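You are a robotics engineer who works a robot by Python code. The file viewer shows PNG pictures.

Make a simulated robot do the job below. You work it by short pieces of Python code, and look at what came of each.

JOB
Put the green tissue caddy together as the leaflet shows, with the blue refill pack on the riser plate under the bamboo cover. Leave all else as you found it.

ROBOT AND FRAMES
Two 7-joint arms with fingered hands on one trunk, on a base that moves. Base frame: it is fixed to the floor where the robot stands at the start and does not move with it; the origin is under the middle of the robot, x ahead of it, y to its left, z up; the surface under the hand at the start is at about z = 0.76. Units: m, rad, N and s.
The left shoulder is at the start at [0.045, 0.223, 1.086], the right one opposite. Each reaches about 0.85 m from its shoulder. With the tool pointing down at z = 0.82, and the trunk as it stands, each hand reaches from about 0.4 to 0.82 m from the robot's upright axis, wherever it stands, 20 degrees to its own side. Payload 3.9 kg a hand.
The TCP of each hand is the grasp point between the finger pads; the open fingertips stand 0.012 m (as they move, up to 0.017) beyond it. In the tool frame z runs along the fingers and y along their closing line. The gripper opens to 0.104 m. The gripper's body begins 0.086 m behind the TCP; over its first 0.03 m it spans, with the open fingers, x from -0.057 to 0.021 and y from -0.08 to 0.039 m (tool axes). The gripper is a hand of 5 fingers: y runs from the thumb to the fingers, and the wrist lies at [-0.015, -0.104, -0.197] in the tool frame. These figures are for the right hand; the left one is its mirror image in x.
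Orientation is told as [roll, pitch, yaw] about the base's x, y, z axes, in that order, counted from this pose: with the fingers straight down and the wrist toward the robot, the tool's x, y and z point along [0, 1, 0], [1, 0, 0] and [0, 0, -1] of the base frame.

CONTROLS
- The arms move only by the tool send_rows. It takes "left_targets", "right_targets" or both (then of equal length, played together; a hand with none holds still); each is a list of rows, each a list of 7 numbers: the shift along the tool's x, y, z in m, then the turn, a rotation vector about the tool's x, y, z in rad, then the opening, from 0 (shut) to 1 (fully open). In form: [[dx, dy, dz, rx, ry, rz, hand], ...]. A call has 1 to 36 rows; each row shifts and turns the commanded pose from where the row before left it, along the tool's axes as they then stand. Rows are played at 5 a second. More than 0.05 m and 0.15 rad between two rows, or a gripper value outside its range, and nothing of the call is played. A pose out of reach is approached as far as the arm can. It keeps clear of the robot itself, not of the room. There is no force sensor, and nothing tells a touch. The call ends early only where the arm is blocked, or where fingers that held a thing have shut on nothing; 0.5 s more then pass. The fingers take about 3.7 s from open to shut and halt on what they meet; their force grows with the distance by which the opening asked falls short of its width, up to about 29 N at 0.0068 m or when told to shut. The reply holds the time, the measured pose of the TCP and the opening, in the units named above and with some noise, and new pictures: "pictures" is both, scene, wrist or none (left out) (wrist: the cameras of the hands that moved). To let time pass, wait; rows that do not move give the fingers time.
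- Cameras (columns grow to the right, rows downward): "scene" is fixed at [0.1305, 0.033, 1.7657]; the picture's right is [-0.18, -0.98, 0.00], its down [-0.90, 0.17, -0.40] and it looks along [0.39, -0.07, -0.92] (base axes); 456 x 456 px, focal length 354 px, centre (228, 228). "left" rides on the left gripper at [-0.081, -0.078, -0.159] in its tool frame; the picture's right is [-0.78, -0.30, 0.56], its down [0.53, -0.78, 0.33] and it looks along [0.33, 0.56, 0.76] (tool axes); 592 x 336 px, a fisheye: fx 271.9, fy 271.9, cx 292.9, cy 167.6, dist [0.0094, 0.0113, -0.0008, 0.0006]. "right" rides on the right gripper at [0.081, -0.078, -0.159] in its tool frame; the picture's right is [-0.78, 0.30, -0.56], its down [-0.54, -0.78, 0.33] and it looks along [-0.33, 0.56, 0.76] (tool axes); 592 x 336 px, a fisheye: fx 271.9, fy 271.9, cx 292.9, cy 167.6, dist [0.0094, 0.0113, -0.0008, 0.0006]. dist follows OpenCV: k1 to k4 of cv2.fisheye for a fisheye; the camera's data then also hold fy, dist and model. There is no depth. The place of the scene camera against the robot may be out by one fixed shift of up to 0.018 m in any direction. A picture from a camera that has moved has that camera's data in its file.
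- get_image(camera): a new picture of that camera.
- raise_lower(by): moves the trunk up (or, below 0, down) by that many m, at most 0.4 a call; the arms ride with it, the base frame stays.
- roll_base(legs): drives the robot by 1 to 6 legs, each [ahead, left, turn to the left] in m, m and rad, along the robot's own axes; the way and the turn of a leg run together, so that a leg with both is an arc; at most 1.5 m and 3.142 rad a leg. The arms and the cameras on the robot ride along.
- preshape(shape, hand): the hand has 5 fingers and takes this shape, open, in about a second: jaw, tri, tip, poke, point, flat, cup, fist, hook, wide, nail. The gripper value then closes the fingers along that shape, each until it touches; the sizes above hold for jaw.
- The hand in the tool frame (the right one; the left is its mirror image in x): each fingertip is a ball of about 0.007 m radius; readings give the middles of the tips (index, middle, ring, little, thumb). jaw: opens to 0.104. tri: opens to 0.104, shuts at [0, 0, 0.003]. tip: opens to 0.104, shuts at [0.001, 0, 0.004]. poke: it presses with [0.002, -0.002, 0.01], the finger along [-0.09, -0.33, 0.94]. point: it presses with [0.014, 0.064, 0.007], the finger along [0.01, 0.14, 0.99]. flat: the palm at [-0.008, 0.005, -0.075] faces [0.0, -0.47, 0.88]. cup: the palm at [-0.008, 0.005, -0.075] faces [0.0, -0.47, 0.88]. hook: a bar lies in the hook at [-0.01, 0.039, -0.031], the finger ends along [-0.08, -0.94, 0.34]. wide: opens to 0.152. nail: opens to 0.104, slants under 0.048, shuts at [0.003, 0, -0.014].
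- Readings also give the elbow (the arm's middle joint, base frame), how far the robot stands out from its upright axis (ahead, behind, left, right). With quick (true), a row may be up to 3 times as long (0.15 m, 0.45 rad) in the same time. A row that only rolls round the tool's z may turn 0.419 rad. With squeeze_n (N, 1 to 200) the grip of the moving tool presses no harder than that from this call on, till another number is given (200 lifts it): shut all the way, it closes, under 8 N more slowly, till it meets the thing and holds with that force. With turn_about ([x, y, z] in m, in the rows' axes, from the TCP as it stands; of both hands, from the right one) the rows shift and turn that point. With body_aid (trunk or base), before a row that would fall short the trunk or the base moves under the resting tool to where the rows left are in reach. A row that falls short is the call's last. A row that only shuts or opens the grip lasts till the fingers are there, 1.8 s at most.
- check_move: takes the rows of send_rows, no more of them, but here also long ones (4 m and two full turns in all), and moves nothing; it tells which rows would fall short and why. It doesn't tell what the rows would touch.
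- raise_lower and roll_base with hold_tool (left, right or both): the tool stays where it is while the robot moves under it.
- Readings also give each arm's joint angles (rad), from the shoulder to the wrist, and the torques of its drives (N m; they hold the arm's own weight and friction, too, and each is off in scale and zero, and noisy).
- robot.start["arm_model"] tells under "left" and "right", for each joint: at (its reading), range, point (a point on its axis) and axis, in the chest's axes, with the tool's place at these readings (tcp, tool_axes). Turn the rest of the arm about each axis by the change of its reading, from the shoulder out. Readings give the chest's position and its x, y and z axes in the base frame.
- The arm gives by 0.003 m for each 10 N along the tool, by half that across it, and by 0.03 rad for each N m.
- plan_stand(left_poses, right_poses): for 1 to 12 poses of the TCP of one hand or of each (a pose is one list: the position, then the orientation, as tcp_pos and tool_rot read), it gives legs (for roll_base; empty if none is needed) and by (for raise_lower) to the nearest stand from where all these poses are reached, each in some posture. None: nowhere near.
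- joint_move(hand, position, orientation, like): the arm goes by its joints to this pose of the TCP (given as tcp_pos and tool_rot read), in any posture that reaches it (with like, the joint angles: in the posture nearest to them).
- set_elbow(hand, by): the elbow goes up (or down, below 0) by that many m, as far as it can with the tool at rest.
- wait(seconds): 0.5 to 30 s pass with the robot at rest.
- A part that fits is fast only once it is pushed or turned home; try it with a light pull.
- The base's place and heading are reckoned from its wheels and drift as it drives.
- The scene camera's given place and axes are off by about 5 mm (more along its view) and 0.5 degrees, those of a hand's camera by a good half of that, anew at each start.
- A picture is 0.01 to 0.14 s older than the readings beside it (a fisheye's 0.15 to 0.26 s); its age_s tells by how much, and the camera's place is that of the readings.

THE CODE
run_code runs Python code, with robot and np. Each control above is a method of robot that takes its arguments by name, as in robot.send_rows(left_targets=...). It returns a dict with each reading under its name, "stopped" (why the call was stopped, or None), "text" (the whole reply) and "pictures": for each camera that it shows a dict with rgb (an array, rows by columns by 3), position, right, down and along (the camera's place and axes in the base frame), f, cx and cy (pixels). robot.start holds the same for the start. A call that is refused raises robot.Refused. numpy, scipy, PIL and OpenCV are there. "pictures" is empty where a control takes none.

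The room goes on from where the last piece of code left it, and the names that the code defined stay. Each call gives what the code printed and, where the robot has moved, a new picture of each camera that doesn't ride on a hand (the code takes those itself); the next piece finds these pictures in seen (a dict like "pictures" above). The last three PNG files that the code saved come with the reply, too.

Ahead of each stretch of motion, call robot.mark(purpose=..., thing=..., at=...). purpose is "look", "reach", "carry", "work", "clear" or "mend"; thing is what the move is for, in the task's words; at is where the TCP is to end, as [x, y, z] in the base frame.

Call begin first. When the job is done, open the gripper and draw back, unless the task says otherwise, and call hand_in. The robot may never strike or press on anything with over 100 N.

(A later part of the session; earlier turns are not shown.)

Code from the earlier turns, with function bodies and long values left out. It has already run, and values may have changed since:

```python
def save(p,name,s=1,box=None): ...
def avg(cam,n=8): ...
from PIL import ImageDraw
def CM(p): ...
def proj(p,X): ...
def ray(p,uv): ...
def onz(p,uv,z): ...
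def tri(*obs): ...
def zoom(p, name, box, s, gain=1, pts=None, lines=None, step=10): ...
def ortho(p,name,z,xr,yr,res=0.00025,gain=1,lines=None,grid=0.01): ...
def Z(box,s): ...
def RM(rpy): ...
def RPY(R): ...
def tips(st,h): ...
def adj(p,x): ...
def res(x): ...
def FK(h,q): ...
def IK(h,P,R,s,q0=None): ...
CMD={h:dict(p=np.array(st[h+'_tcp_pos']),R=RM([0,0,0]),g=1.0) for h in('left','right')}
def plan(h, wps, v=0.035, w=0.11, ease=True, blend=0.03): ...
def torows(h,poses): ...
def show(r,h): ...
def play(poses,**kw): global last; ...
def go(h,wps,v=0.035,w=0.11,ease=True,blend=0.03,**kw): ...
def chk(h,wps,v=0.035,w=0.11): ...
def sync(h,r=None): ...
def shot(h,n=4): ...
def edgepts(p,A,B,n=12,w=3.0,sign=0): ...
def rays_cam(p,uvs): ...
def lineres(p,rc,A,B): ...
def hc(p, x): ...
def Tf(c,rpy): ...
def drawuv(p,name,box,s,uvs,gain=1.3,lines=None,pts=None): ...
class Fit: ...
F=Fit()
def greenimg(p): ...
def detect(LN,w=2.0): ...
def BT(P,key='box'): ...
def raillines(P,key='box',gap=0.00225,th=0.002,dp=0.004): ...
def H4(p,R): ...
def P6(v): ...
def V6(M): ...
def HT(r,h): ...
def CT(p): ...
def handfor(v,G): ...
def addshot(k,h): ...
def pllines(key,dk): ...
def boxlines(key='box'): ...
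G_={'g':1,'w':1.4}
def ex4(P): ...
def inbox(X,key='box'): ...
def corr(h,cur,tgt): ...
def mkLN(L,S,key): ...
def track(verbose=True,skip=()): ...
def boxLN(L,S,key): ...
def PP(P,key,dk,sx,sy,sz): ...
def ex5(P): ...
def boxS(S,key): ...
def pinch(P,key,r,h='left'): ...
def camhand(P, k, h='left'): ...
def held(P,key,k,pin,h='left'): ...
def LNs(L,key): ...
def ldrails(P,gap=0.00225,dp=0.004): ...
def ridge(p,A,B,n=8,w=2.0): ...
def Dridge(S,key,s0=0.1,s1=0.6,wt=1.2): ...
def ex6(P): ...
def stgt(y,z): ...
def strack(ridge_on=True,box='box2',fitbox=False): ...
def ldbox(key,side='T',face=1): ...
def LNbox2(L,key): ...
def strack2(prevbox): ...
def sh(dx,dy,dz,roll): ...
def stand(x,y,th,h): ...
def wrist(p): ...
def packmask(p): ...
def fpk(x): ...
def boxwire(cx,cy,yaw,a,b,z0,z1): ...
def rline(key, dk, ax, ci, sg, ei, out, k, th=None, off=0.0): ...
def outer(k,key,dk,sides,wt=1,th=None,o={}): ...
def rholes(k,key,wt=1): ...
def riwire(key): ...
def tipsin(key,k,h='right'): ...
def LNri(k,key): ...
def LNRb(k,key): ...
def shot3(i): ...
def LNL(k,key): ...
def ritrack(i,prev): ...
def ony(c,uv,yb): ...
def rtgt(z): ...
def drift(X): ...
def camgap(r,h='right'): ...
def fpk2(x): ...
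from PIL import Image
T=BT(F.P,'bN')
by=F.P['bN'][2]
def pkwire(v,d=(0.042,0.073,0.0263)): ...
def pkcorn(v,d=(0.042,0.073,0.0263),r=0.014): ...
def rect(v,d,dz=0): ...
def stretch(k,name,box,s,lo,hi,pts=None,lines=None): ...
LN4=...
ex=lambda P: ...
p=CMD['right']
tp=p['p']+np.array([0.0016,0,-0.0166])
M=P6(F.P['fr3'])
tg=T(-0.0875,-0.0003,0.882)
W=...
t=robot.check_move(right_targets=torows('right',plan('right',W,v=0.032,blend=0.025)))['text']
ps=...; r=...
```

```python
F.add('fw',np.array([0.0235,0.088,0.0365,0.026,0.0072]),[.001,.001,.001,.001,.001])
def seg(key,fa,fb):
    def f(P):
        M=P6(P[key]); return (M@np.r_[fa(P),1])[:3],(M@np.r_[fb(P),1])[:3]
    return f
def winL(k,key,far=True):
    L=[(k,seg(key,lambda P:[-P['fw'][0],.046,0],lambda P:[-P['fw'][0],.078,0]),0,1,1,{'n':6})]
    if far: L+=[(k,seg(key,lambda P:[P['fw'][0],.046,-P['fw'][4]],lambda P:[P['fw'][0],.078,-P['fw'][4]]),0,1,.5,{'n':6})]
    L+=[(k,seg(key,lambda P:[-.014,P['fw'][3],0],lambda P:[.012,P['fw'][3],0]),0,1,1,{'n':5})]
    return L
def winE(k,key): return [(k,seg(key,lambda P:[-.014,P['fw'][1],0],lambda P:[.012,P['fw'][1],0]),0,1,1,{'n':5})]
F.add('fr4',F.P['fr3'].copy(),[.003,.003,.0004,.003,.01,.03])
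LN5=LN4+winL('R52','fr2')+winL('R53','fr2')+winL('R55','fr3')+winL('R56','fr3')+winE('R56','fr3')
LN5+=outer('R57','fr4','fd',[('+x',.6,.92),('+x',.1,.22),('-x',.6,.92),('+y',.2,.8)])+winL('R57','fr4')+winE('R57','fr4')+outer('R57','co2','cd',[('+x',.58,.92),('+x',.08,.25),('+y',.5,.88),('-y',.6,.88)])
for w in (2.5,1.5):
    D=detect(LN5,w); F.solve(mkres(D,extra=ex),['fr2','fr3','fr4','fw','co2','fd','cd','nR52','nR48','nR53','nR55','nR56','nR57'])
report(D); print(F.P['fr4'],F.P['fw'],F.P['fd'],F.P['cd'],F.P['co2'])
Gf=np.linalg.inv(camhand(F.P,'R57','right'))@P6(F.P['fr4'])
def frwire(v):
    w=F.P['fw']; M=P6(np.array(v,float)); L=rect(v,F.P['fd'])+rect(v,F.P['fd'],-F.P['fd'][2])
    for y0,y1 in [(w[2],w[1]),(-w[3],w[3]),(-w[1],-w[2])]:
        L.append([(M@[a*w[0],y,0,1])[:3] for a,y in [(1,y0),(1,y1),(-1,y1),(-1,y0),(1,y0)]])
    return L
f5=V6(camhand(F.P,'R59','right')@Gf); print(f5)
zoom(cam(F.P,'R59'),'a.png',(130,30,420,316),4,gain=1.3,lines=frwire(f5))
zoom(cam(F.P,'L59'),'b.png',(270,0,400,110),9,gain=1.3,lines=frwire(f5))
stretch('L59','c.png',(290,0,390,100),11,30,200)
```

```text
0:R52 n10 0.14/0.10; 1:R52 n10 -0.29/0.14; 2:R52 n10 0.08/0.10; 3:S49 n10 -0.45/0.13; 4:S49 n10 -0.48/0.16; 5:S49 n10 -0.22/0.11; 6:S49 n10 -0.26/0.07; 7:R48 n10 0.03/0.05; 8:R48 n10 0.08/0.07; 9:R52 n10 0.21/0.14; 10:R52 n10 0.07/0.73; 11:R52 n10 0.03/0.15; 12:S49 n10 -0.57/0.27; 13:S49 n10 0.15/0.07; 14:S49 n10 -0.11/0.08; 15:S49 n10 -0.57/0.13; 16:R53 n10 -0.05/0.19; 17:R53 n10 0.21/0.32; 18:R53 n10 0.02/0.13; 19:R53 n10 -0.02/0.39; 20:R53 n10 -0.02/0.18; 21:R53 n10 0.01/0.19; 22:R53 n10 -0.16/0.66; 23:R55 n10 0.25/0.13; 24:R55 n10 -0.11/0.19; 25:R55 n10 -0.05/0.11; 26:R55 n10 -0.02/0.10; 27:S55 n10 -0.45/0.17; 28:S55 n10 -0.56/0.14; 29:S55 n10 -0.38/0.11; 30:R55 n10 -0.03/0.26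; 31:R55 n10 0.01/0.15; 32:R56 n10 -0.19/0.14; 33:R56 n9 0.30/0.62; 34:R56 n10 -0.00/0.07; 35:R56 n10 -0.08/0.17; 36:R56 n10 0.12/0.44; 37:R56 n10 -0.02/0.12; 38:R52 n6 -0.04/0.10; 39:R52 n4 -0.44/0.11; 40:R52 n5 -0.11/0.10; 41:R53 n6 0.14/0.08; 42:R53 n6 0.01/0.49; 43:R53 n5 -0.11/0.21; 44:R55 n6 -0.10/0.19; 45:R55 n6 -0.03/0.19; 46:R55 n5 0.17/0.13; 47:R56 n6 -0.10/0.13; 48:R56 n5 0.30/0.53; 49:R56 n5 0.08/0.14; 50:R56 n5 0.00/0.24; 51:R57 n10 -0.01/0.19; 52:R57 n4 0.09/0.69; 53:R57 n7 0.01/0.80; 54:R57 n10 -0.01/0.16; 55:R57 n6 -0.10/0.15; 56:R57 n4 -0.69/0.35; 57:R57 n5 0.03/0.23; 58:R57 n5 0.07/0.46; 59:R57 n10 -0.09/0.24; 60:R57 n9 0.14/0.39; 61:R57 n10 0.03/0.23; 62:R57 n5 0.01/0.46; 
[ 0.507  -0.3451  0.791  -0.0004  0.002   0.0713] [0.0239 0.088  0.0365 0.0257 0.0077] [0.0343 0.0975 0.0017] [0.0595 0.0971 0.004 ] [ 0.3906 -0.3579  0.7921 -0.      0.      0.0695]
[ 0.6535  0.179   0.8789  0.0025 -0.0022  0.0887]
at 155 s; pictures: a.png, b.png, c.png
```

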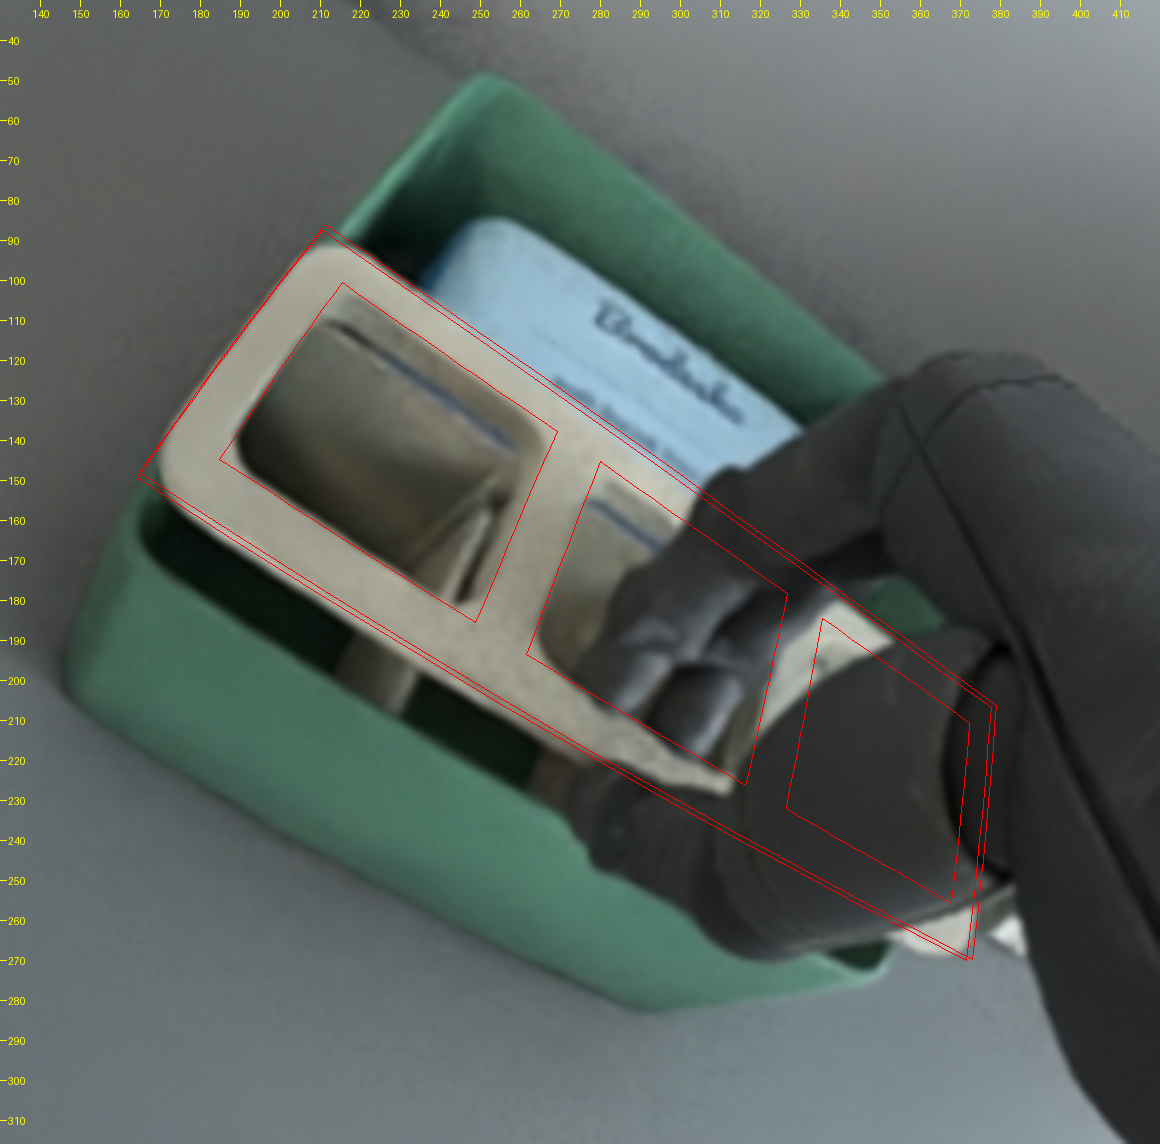

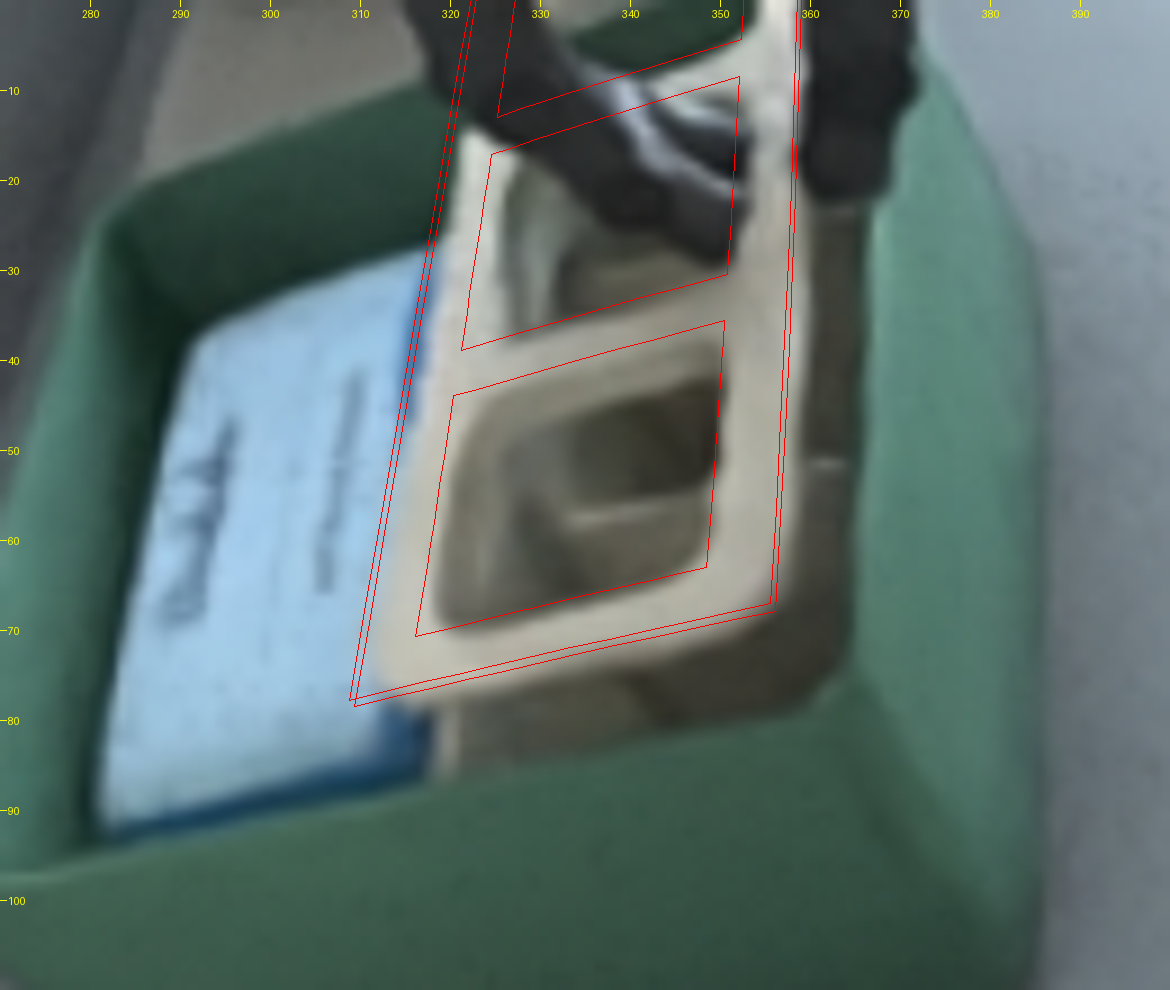

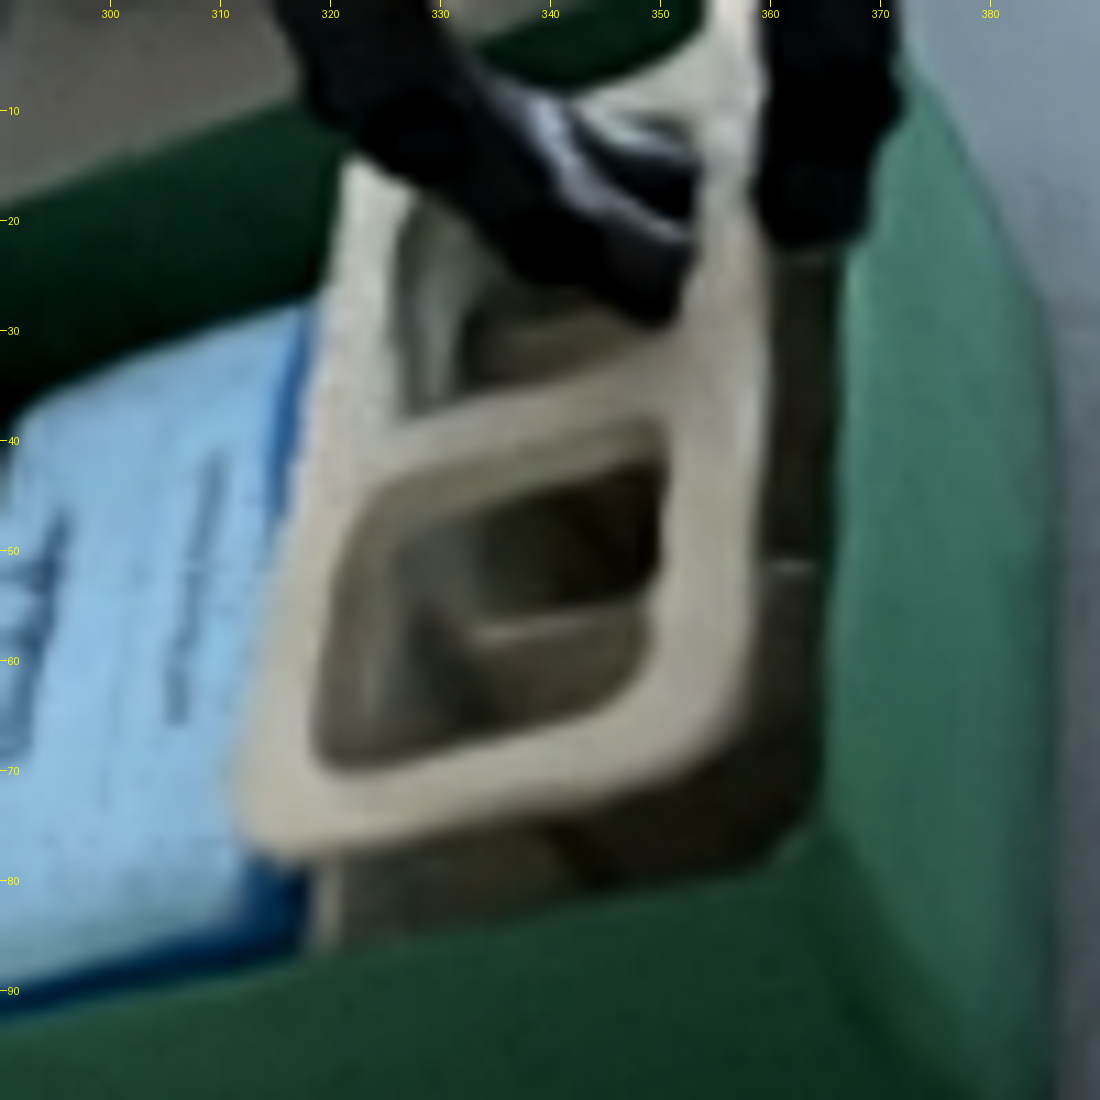

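```python
F.P['fd'][2]=0.003
F.add('bM',F.P['bN'].copy(),[.002,.002,.006])
F.add('fr5',f5+np.array([-0.0005,0,-0.0007,0,0.02,0]),[.003,.003,.003,.02,.04,.02])
def frR(k,key): return outer(k,key,'fd',[('+x',.6,.92),('+x',.1,.22),('+y',.2,.8)])+outer(k,key,'fd',[('-x',.78,.92)],wt=.5,o={'n':6})+outer(k,key,'fd',[('-x',.58,.68)],wt=.5,o={'n':5})+winL(k,key,far=False)+winE(k,key)
def frL(k,key): return outer(k,key,'fd',[('+x',.36,.46)],o={'n':4})+outer(k,key,'fd',[('+x',.5,.68)],o={'n':5})+outer(k,key,'fd',[('-x',.6,.9),('+y',.25,.75)],wt=.5)+winL(k,key,far=False)[:1]+winE(k,key)
def frS(k,key): return outer(k,key,'fd',[('+x',.7,.92),('+x',.08,.24),('+y',.2,.8)],wt=.5,o={'n':5})
def bxR(k,key): return [(k,boxline('F','t',1,key),.08,.25,1,{'n':6}),(k,boxline('F','t',1,key),.74,.92,1,{'n':6}),(k,boxline('F','t',1,key),.55,.66,1,{'n':4}),(k,boxline('L','t',1,key),.5,.72,1,{'n':6}),(k,boxline('L','t',0,key),.5,.9,1,G_),(k,boxline('B','t',0,key),.25,.9,1,G_)]
print([ (s,boxline(s,'t',0,'bM')(F.P)) for s in 'FLBR'])
def drawD(D,k,name,box,s,gain=1.3,lines=None):
    c=cam(F.P,k); zoom(c,name,box,s,gain=gain,lines=lines); im=Image.open(name); d=ImageDraw.Draw(im)
    for kk,f,uv,_,_ in D:
        if kk==k:
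            for u,v in (uv-np.array(box[:2]))*s: d.ellipse([u-2,v-2,u+2,v+2],fill='cyan')
    im.save(name)
LB=bxR('R59','bM')[1:]+[('L59',boxline('F','t',1,'bM'),.5,.88,1,G_),('L59',boxline('L','t',1,'bM'),.1,.34,1,{'n':5,'g':1}),('L59',boxline('L','t',1,'bM'),.45,.75,1,{'n':5}),('L59',boxline('B','t',0,'bM'),.15,.88,1,G_),('L59',boxline('R','t',0,'bM'),.55,.9,1,G_)]
LB+=LNL('L52','bM')+boxS('S52','bM')+[('S59',boxline('L','t',0,'bM'),.5,.88,1,G_),('S59',boxline('B','t',0,'bM'),.12,.88,1,G_)]
LN6=LB+frR('R59','fr5')+frL('L59','fr5')+frS('S59','fr5')
gpt=np.array([-0.029,0,-0.003,1])
def exg(P,k='R59',key='fr5'): return (np.linalg.inv(camhand(P,k,'right'))@P6(P[key])@gpt-Gf@gpt)[:3]/0.0006
for w in (3,1.5):
    D=detect(LN6,w); F.solve(mkres(D,extra=exg),['fr5','bM','nR59','nL59','nL52'])
report(D); print(F.P['fr5'],F.P['bM'],F.P['nR59'],F.P['nL59']); print(inbox(F.P['fr5'][:3],'bM'))
drawD(D,'R59','a.png',(130,30,420,316),4,lines=frwire(F.P['fr5'])+boxlines('bM'))
drawD(D,'L59','b.png',(250,0,400,120),8,lines=frwire(F.P['fr5'])+boxlines('bM'))
```

```text
[('F', (array([0.625 , 0.0779, 0.8524]), array([0.6102, 0.2729, 0.8524]))), ('L', (array([0.6102, 0.2729, 0.8524]), array([0.7989, 0.2872, 0.8524]))), ('B', (array([0.8137, 0.0922, 0.8524]), array([0.7989, 0.2872, 0.8524]))), ('R', (array([0.625 , 0.0779, 0.8524]), array([0.8137, 0.0922, 0.8524])))]
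0:R59 n6 -0.10/0.35; 1:R59 n4 -0.56/0.15; 2:R59 n2 1.59/0.01; 3:R59 n10 -0.36/0.23; 4:R59 n10 0.39/0.13; 5:L59 n10 -0.17/0.11; 6:L59 n5 -0.13/0.17; 7:L59 n5 0.08/0.20; 8:L59 n10 0.15/0.18; 9:L59 n10 0.10/0.27; 10:L52 n10 -0.36/0.22; 11:L52 n4 -0.23/0.39; 12:L52 n4 -0.05/0.22; 13:L52 n10 0.31/0.26; 14:S52 n10 0.33/0.18; 15:S52 n10 0.30/0.15; 16:S52 n10 0.23/0.12; 17:S52 n10 0.09/0.14; 18:S59 n10 0.37/0.15; 19:S59 n10 0.21/0.10; 20:R59 n10 0.19/0.51; 21:R59 n4 -0.27/0.29; 22:R59 n10 -0.02/0.08; 23:R59 n6 -1.19/0.10; 24:R59 n2 -1.28/0.10; 25:R59 n6 0.23/0.10; 26:R59 n5 0.03/0.17; 27:R59 n5 -0.03/0.28; 28:L59 n4 -0.03/0.15; 29:L59 n5 -0.18/0.15; 30:L59 n10 -0.42/0.18; 31:L59 n10 -0.02/0.31; 32:L59 n6 0.30/0.24; 33:L59 n5 -0.20/0.12; 34:S59 n5 0.44/0.17; 35:S59 n5 -0.46/0.32; 36:S59 n2 1.06/0.09; 
[0.6539 0.1779 0.8764 0.0066 0.0139 0.0791] [0.7104 0.1821 0.0745] [ 0.0001  0.0005  0.0022 -0.0021 -0.0003 -0.0003] [-0.0006 -0.0005  0.0003  0.     -0.0005 -0.0008]
[-0.0567  0.      0.8764]
at 155 s; pictures: a.png, b.png
```

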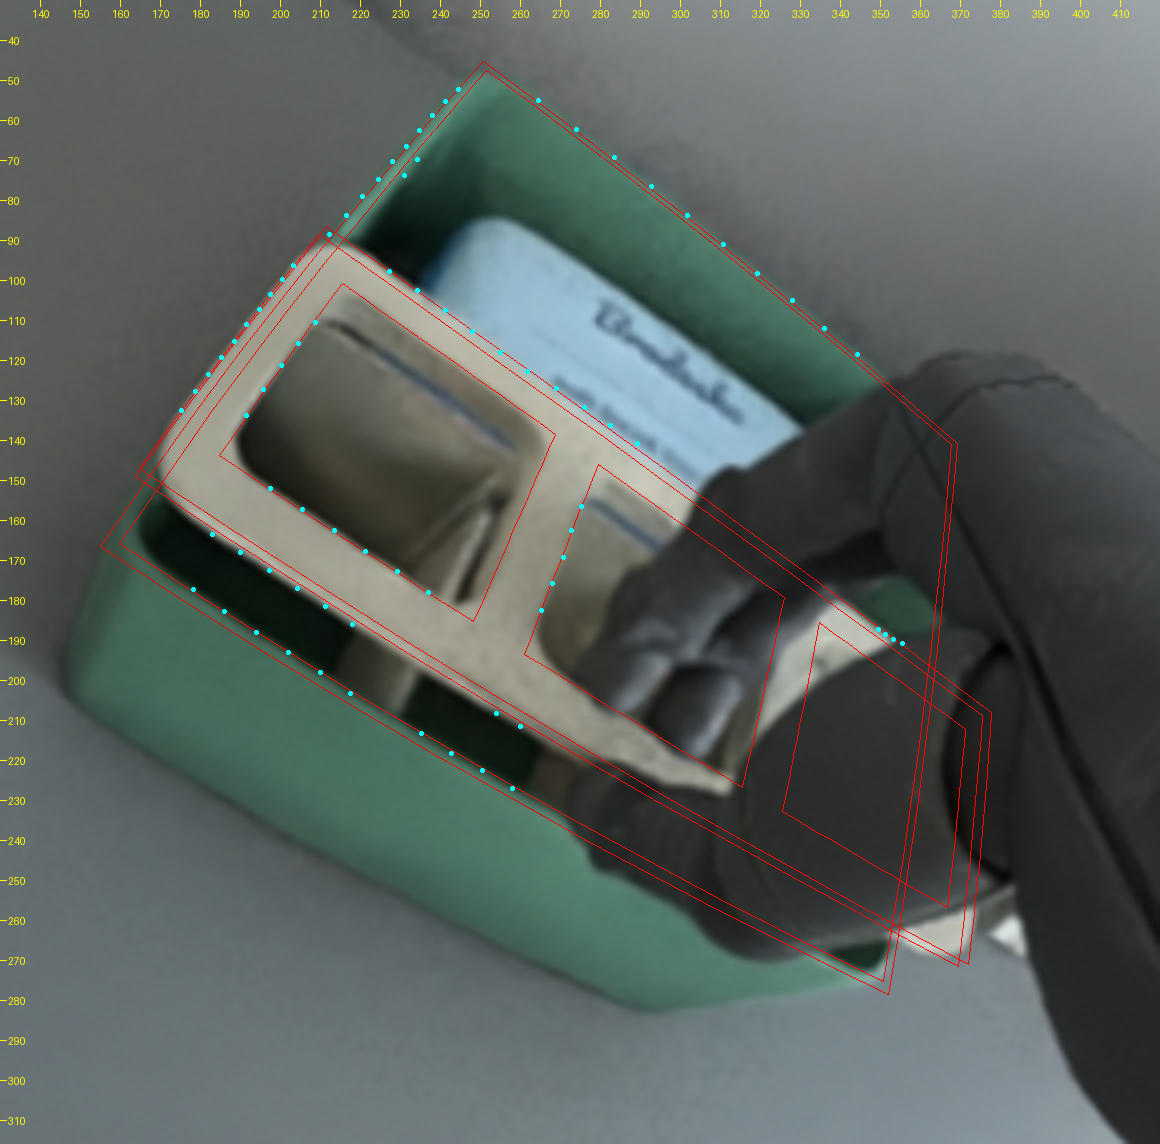

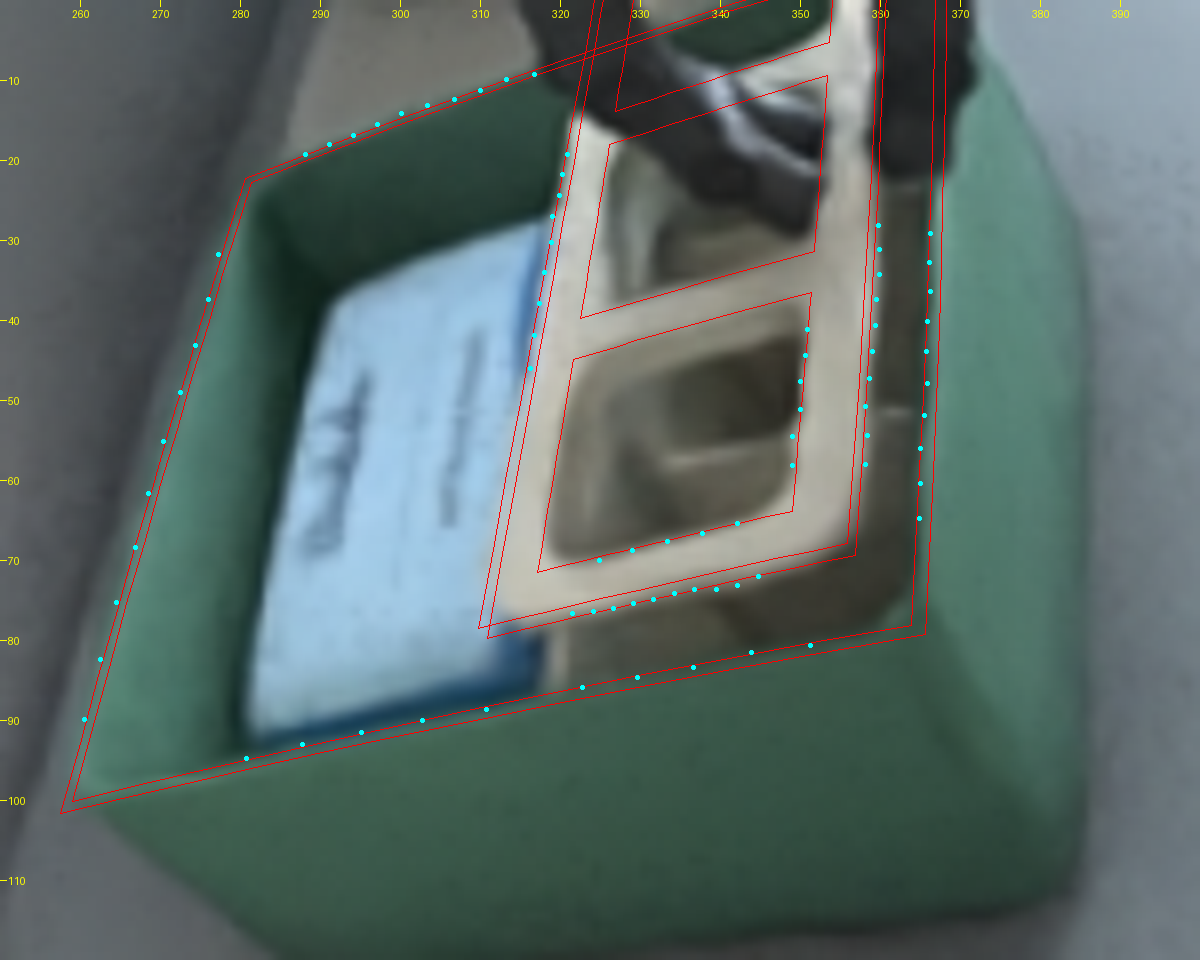

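```python
F.P['fd'][2]=0.0042
LN6=[l for i,l in enumerate(LN6) if i not in (2,36)]
D=detect(LN6,1.5); F.solve(mkres(D,extra=exg),['fr5','bM','nR59','nL59','nL52'])
report(D); print(F.P['fr5'],F.P['bM'],F.P['nR59'],F.P['nL59']); print(inbox(F.P['fr5'][:3],'bM'))
T=BT(F.P,'bM'); by=F.P['bM'][2]
p_,R_=corr('right',F.P['fr5'],np.r_[T(-0.0593,0,0.8640),0,0,by]); print(p_,RPY(R_),CMD['right']['p'])
ps=plan('right',[(p_,R_,None)],v=0.005)
r=play({'right':ps+[ps[-1]]}); print(r['right_fingertips'])
shot3(60)
def fitfr(i,key,prev,prevR,extraL=[]):
    Rk,Lk,Sk='R%d'%i,'L%d'%i,'S%d'%i
    G_prev=np.linalg.inv(camhand(F.P,prevR,'right'))@P6(F.P[prev])
    F.P['n'+Rk]=F.P['n'+prevR].copy(); F.P['n'+Lk]=F.P['nL59'].copy()
    F.add(key,V6(camhand(F.P,Rk,'right')@G_prev),[.003,.003,.003,.015,.02,.02])
    bk='b%d'%i; F.add(bk,F.P['bM'].copy(),[.0005,.0005,.002])
    L=bxR(Rk,bk)[4:]+[(Lk,boxline('L','t',1,bk),.45,.75,1,{'n':5}),(Lk,boxline('B','t',0,bk),.15,.88,1,G_),(Lk,boxline('R','t',0,bk),.55,.9,1,G_),(Sk,boxline('L','t',0,bk),.5,.88,1,G_),(Sk,boxline('B','t',0,bk),.12,.88,1,G_)]
    L+=[f(bk) for f in extraL]+frR(Rk,key)+frL(Lk,key)+frS(Sk,key)[:2]
    for w in (3,1.5):
        D=detect(L,w); F.solve(mkres(D,extra=lambda P:exg(P,Rk,key)),[key,bk,'n'+Rk,'n'+Lk])
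    report(D); print(F.P[key],F.P[bk],F.P['n'+Rk],F.P['n'+Lk]); print('inbox',inbox(F.P[key][:3],bk),'dyaw',F.P[key][5]-F.P[bk][2])
    drawD(D,Rk,'a.png',(130,30,420,316),4,lines=frwire(F.P[key])+boxlines(bk))
    drawD(D,Lk,'b.png',(250,0,400,130),8,lines=frwire(F.P[key])+boxlines(bk))
    return D
D=fitfr(60,'fr6','fr5','R59')
zoom(cam(F.P,'R60'),'c.png',(130,30,420,316),4,gain=1.3)
```

```text
0:R59 n6 -0.12/0.36; 1:R59 n4 -0.55/0.16; 2:R59 n10 -0.18/0.24; 3:R59 n10 0.41/0.15; 4:L59 n10 -0.17/0.11; 5:L59 n5 -0.14/0.15; 6:L59 n5 0.07/0.20; 7:L59 n10 0.14/0.18; 8:L59 n10 0.09/0.25; 9:L52 n10 -0.36/0.20; 10:L52 n5 -0.32/0.57; 11:L52 n4 0.03/0.22; 12:L52 n10 0.31/0.25; 13:S52 n10 0.33/0.20; 14:S52 n10 0.33/0.16; 15:S52 n10 0.22/0.12; 16:S52 n10 0.10/0.12; 17:S59 n10 0.40/0.14; 18:S59 n10 0.20/0.08; 19:R59 n10 0.18/0.53; 20:R59 n4 -0.21/0.27; 21:R59 n10 -0.01/0.08; 22:R59 n6 -0.43/0.11; 23:R59 n5 -0.69/0.15; 24:R59 n6 0.10/0.11; 25:R59 n5 0.01/0.17; 26:R59 n5 -0.03/0.26; 27:L59 n4 -0.03/0.12; 28:L59 n5 -0.21/0.16; 29:L59 n10 -0.12/0.18; 30:L59 n10 0.41/0.29; 31:L59 n6 0.18/0.23; 32:L59 n5 -0.37/0.12; 33:S59 n5 0.42/0.17; 34:S59 n5 -0.47/0.32; 
[0.654  0.1778 0.8765 0.0071 0.0159 0.0787] [0.7104 0.1822 0.0745] [ 0.0002  0.0005  0.0022 -0.0021 -0.0003 -0.0003] [-0.0006 -0.0004  0.0002 -0.     -0.0005 -0.0008]
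[-0.0566 -0.0002  0.8765]
[0.622  0.1758 0.8691] [-0.0071 -0.1059  0.0743] [0.6248 0.1756 0.882 ]
right t 156.7 stop None pos [0.6221, 0.174, 0.8669] rot [-0.01, -0.106, 0.071] w 0.0069 | err mm [ 0.1 -1.8 -2.2] tq [14.02, -0.46, 5.64, 0.72, -1.33, -0.34, 0.17]
[[0.0081, 0.0098, 0.0048], [-0.0082, 0.01, 0.0041], [-0.0251, -0.0052, -0.0654], [-0.037, -0.0069, -0.0707], [0.0, -0.0111, 0.0033]]
0:R60 n10 -0.22/0.11; 1:R60 n10 0.16/0.11; 2:L60 n5 0.13/0.18; 3:L60 n10 -0.33/0.15; 4:L60 n10 0.20/0.16; 5:S60 n10 0.43/0.11; 6:S60 n10 0.23/0.11; 7:R60 n10 -0.10/0.18; 8:R60 n3 0.01/0.42; 9:R60 n10 0.09/0.09; 10:R60 n6 -0.49/0.06; 11:R60 n5 -0.49/0.16; 12:R60 n6 0.19/0.05; 13:R60 n5 0.02/0.10; 14:R60 n5 -0.10/0.24; 15:L60 n4 -0.02/0.07; 16:L60 n5 0.24/0.24; 17:L60 n10 0.02/0.24; 18:L60 n10 -0.24/0.13; 19:L60 n6 0.23/0.22; 20:L60 n5 -0.30/0.10; 21:S60 n5 0.62/0.14; 22:S60 n5 0.29/0.10; 
[ 0.6501  0.1755  0.8656 -0.021   0.018   0.0475] [0.7105 0.1822 0.0744] [ 0.0002  0.0003  0.0018 -0.0012  0.0003  0.0003] [ 0.0001 -0.0004 -0.0004  0.0003 -0.0003 -0.0001]
inbox [-0.0607 -0.0023  0.8656] dyaw -0.026910019284572775
at 157 s; pictures: scene, a.png, b.png, c.png
```

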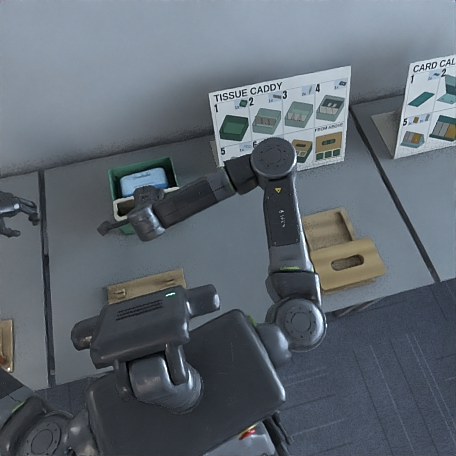

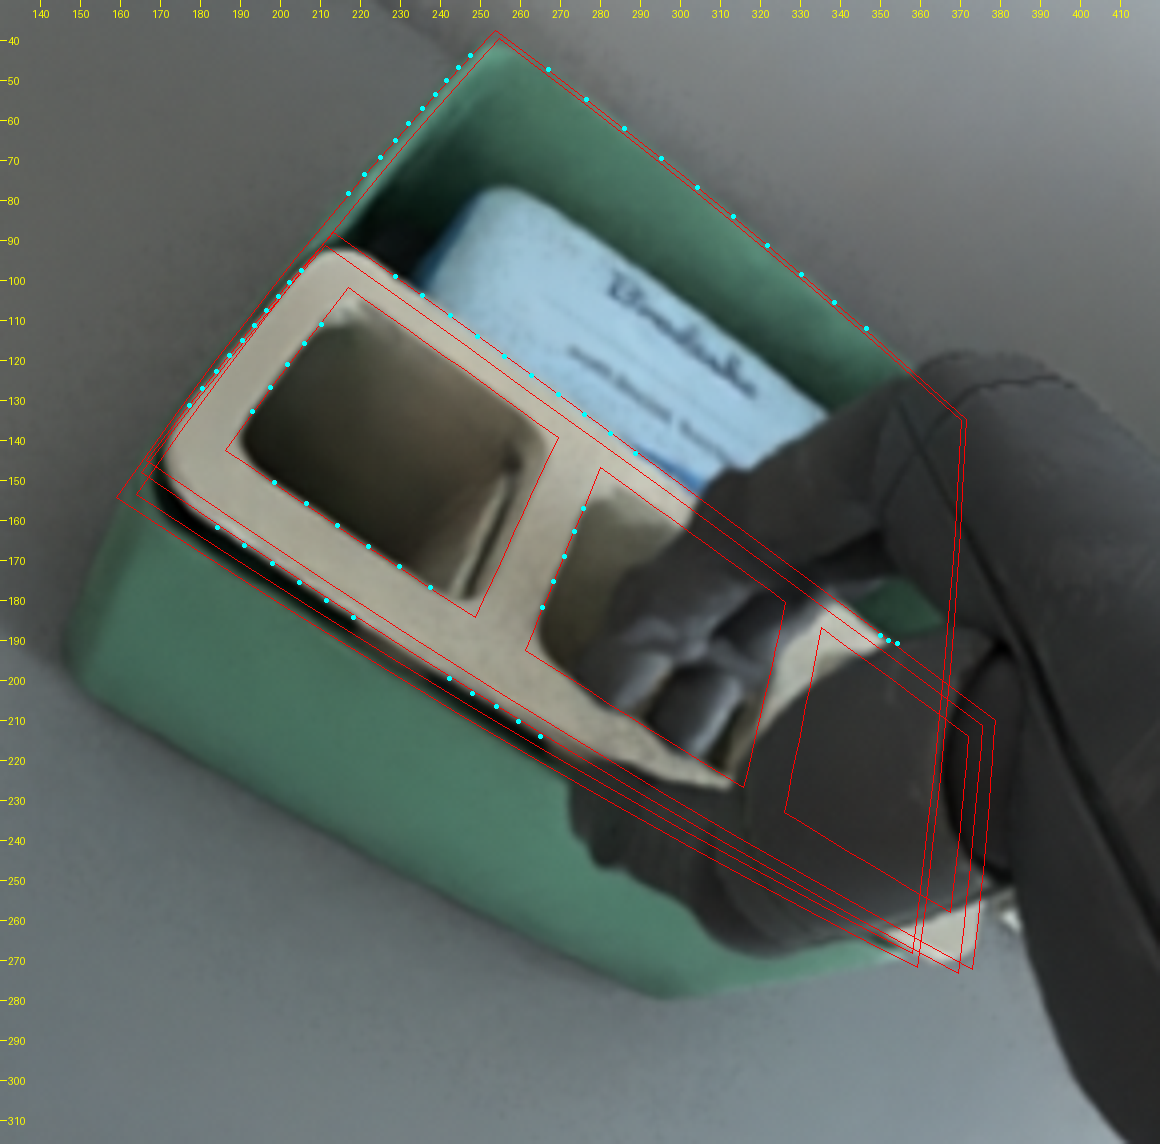

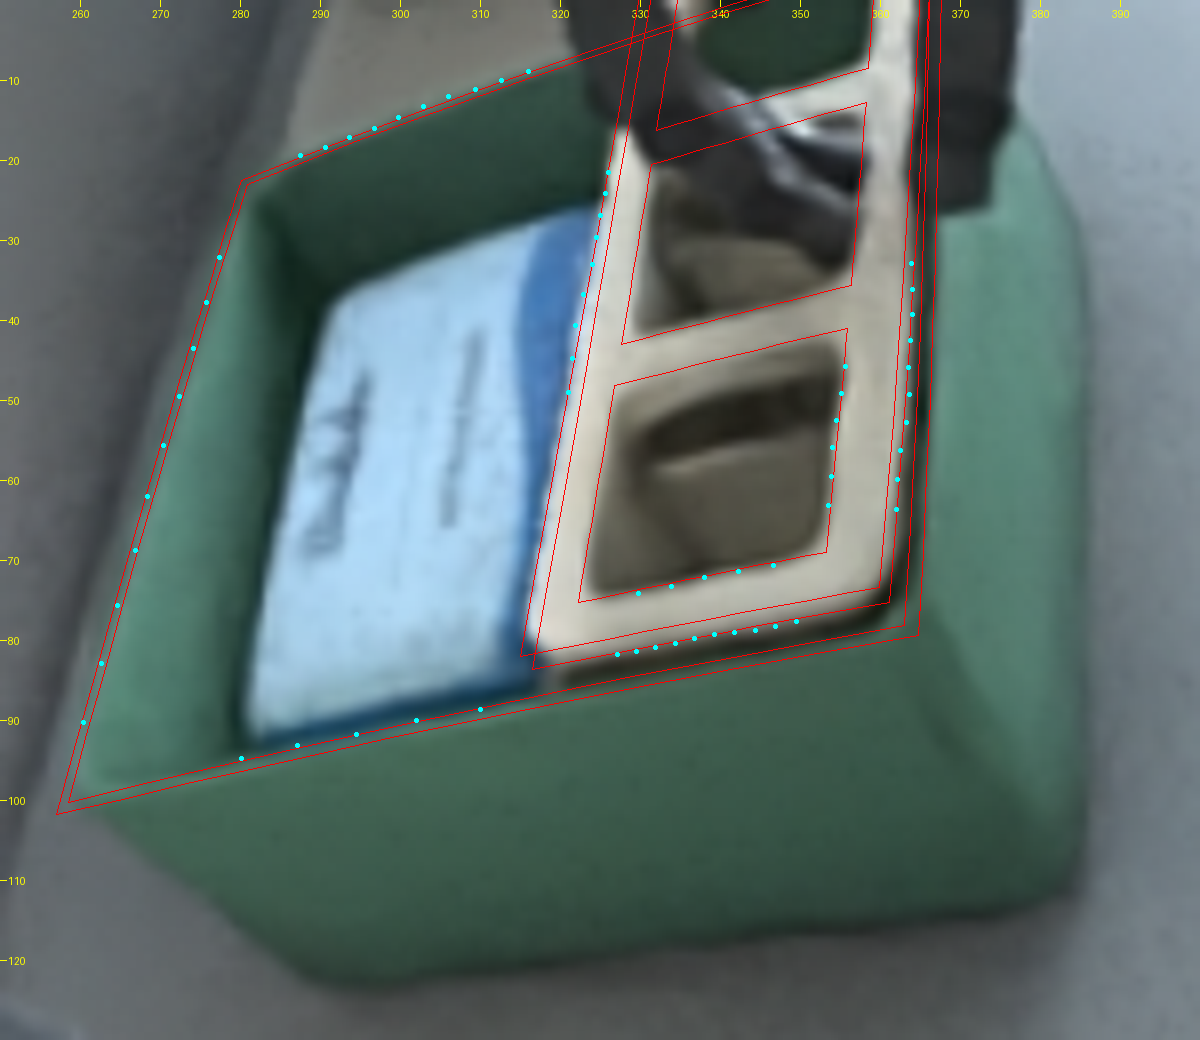

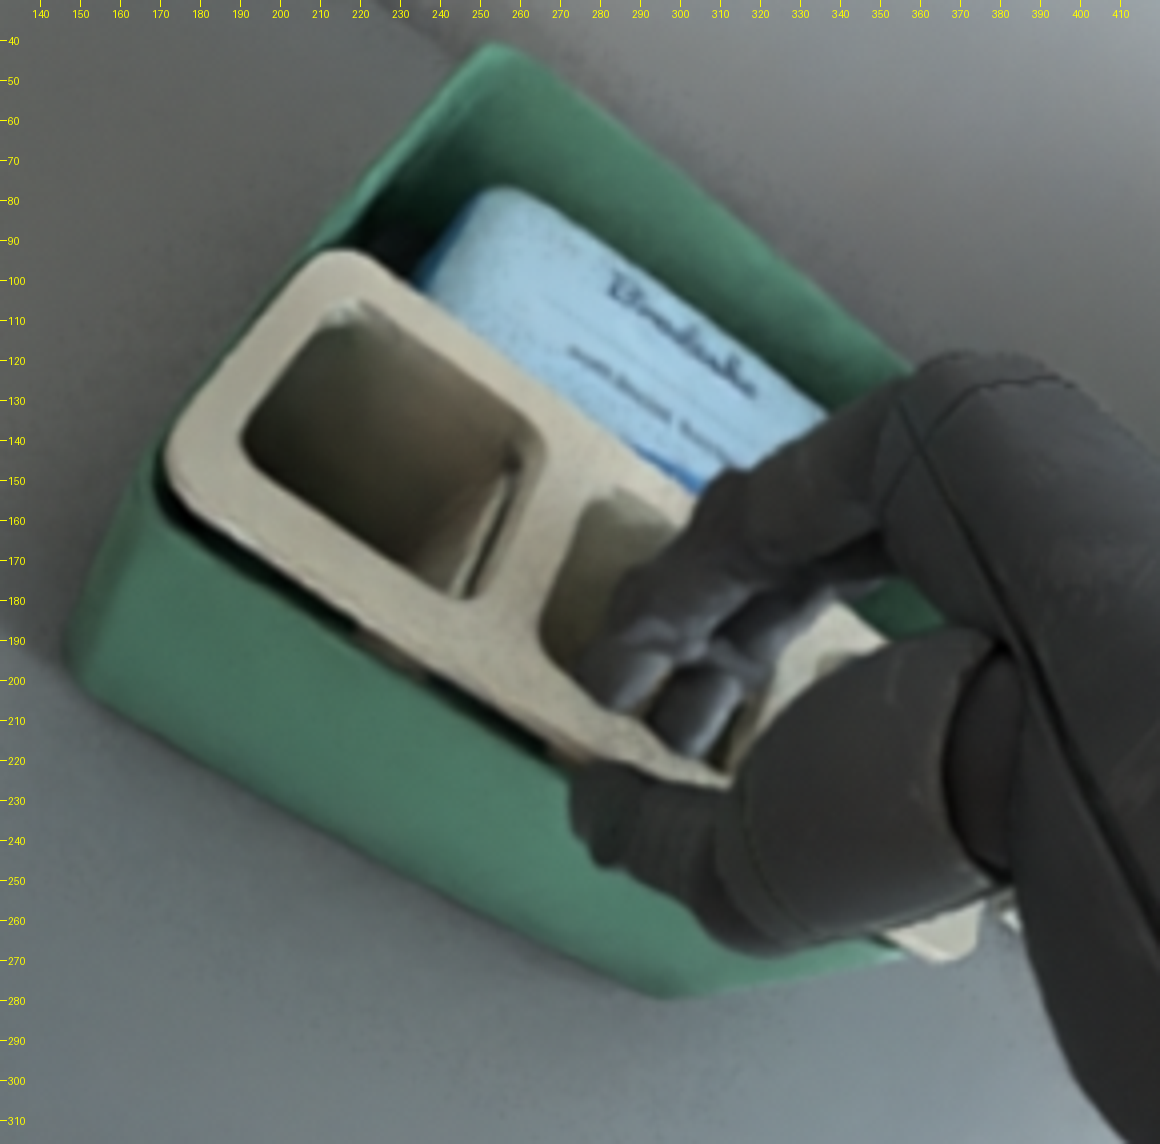

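```python
_frR=frR
def frR(k,key): return _frR(k,key)+outer(k,key,'fd',[('-x',.07,.13),('-y',.17,.26)],wt=1.2,o={'n':4})
shot3(61)
D=fitfr(61,'fr7','fr6','R60')
drawD(D,'R61','c.png',(320,170,400,290),9,lines=frwire(F.P['fr7'])[:2])
```

```text
0:R61 n10 -0.17/0.10; 1:R61 n10 0.21/0.13; 2:L61 n5 0.06/0.18; 3:L61 n10 -0.35/0.10; 4:L61 n10 0.15/0.24; 5:S61 n10 0.45/0.12; 6:S61 n10 0.22/0.14; 7:R61 n10 -0.12/0.20; 8:R61 n3 0.22/0.58; 9:R61 n10 -0.00/0.11; 10:R61 n6 -0.59/0.05; 11:R61 n5 -0.44/0.13; 12:R61 n6 0.16/0.05; 13:R61 n5 0.06/0.10; 14:R61 n5 -0.11/0.27; 15:R61 n4 -0.16/0.19; 16:R61 n4 0.04/0.53; 17:L61 n4 0.04/0.11; 18:L61 n5 0.28/0.22; 19:L61 n10 -0.00/0.22; 20:L61 n10 -0.18/0.07; 21:L61 n6 0.19/0.18; 22:L61 n5 -0.17/0.09; 23:S61 n5 0.58/0.14; 24:S61 n5 0.40/0.13; 
[ 0.6498  0.1754  0.8659 -0.0295  0.0166  0.0389] [0.7105 0.1822 0.0743] [ 0.0003  0.0003  0.0017 -0.0013  0.0002  0.    ] [ 0.0001 -0.0003 -0.0004  0.0004 -0.0004 -0.0001]
inbox [-0.061  -0.0023  0.8659] dyaw -0.03543212626611516
at 157 s; pictures: a.png, b.png, c.png
```

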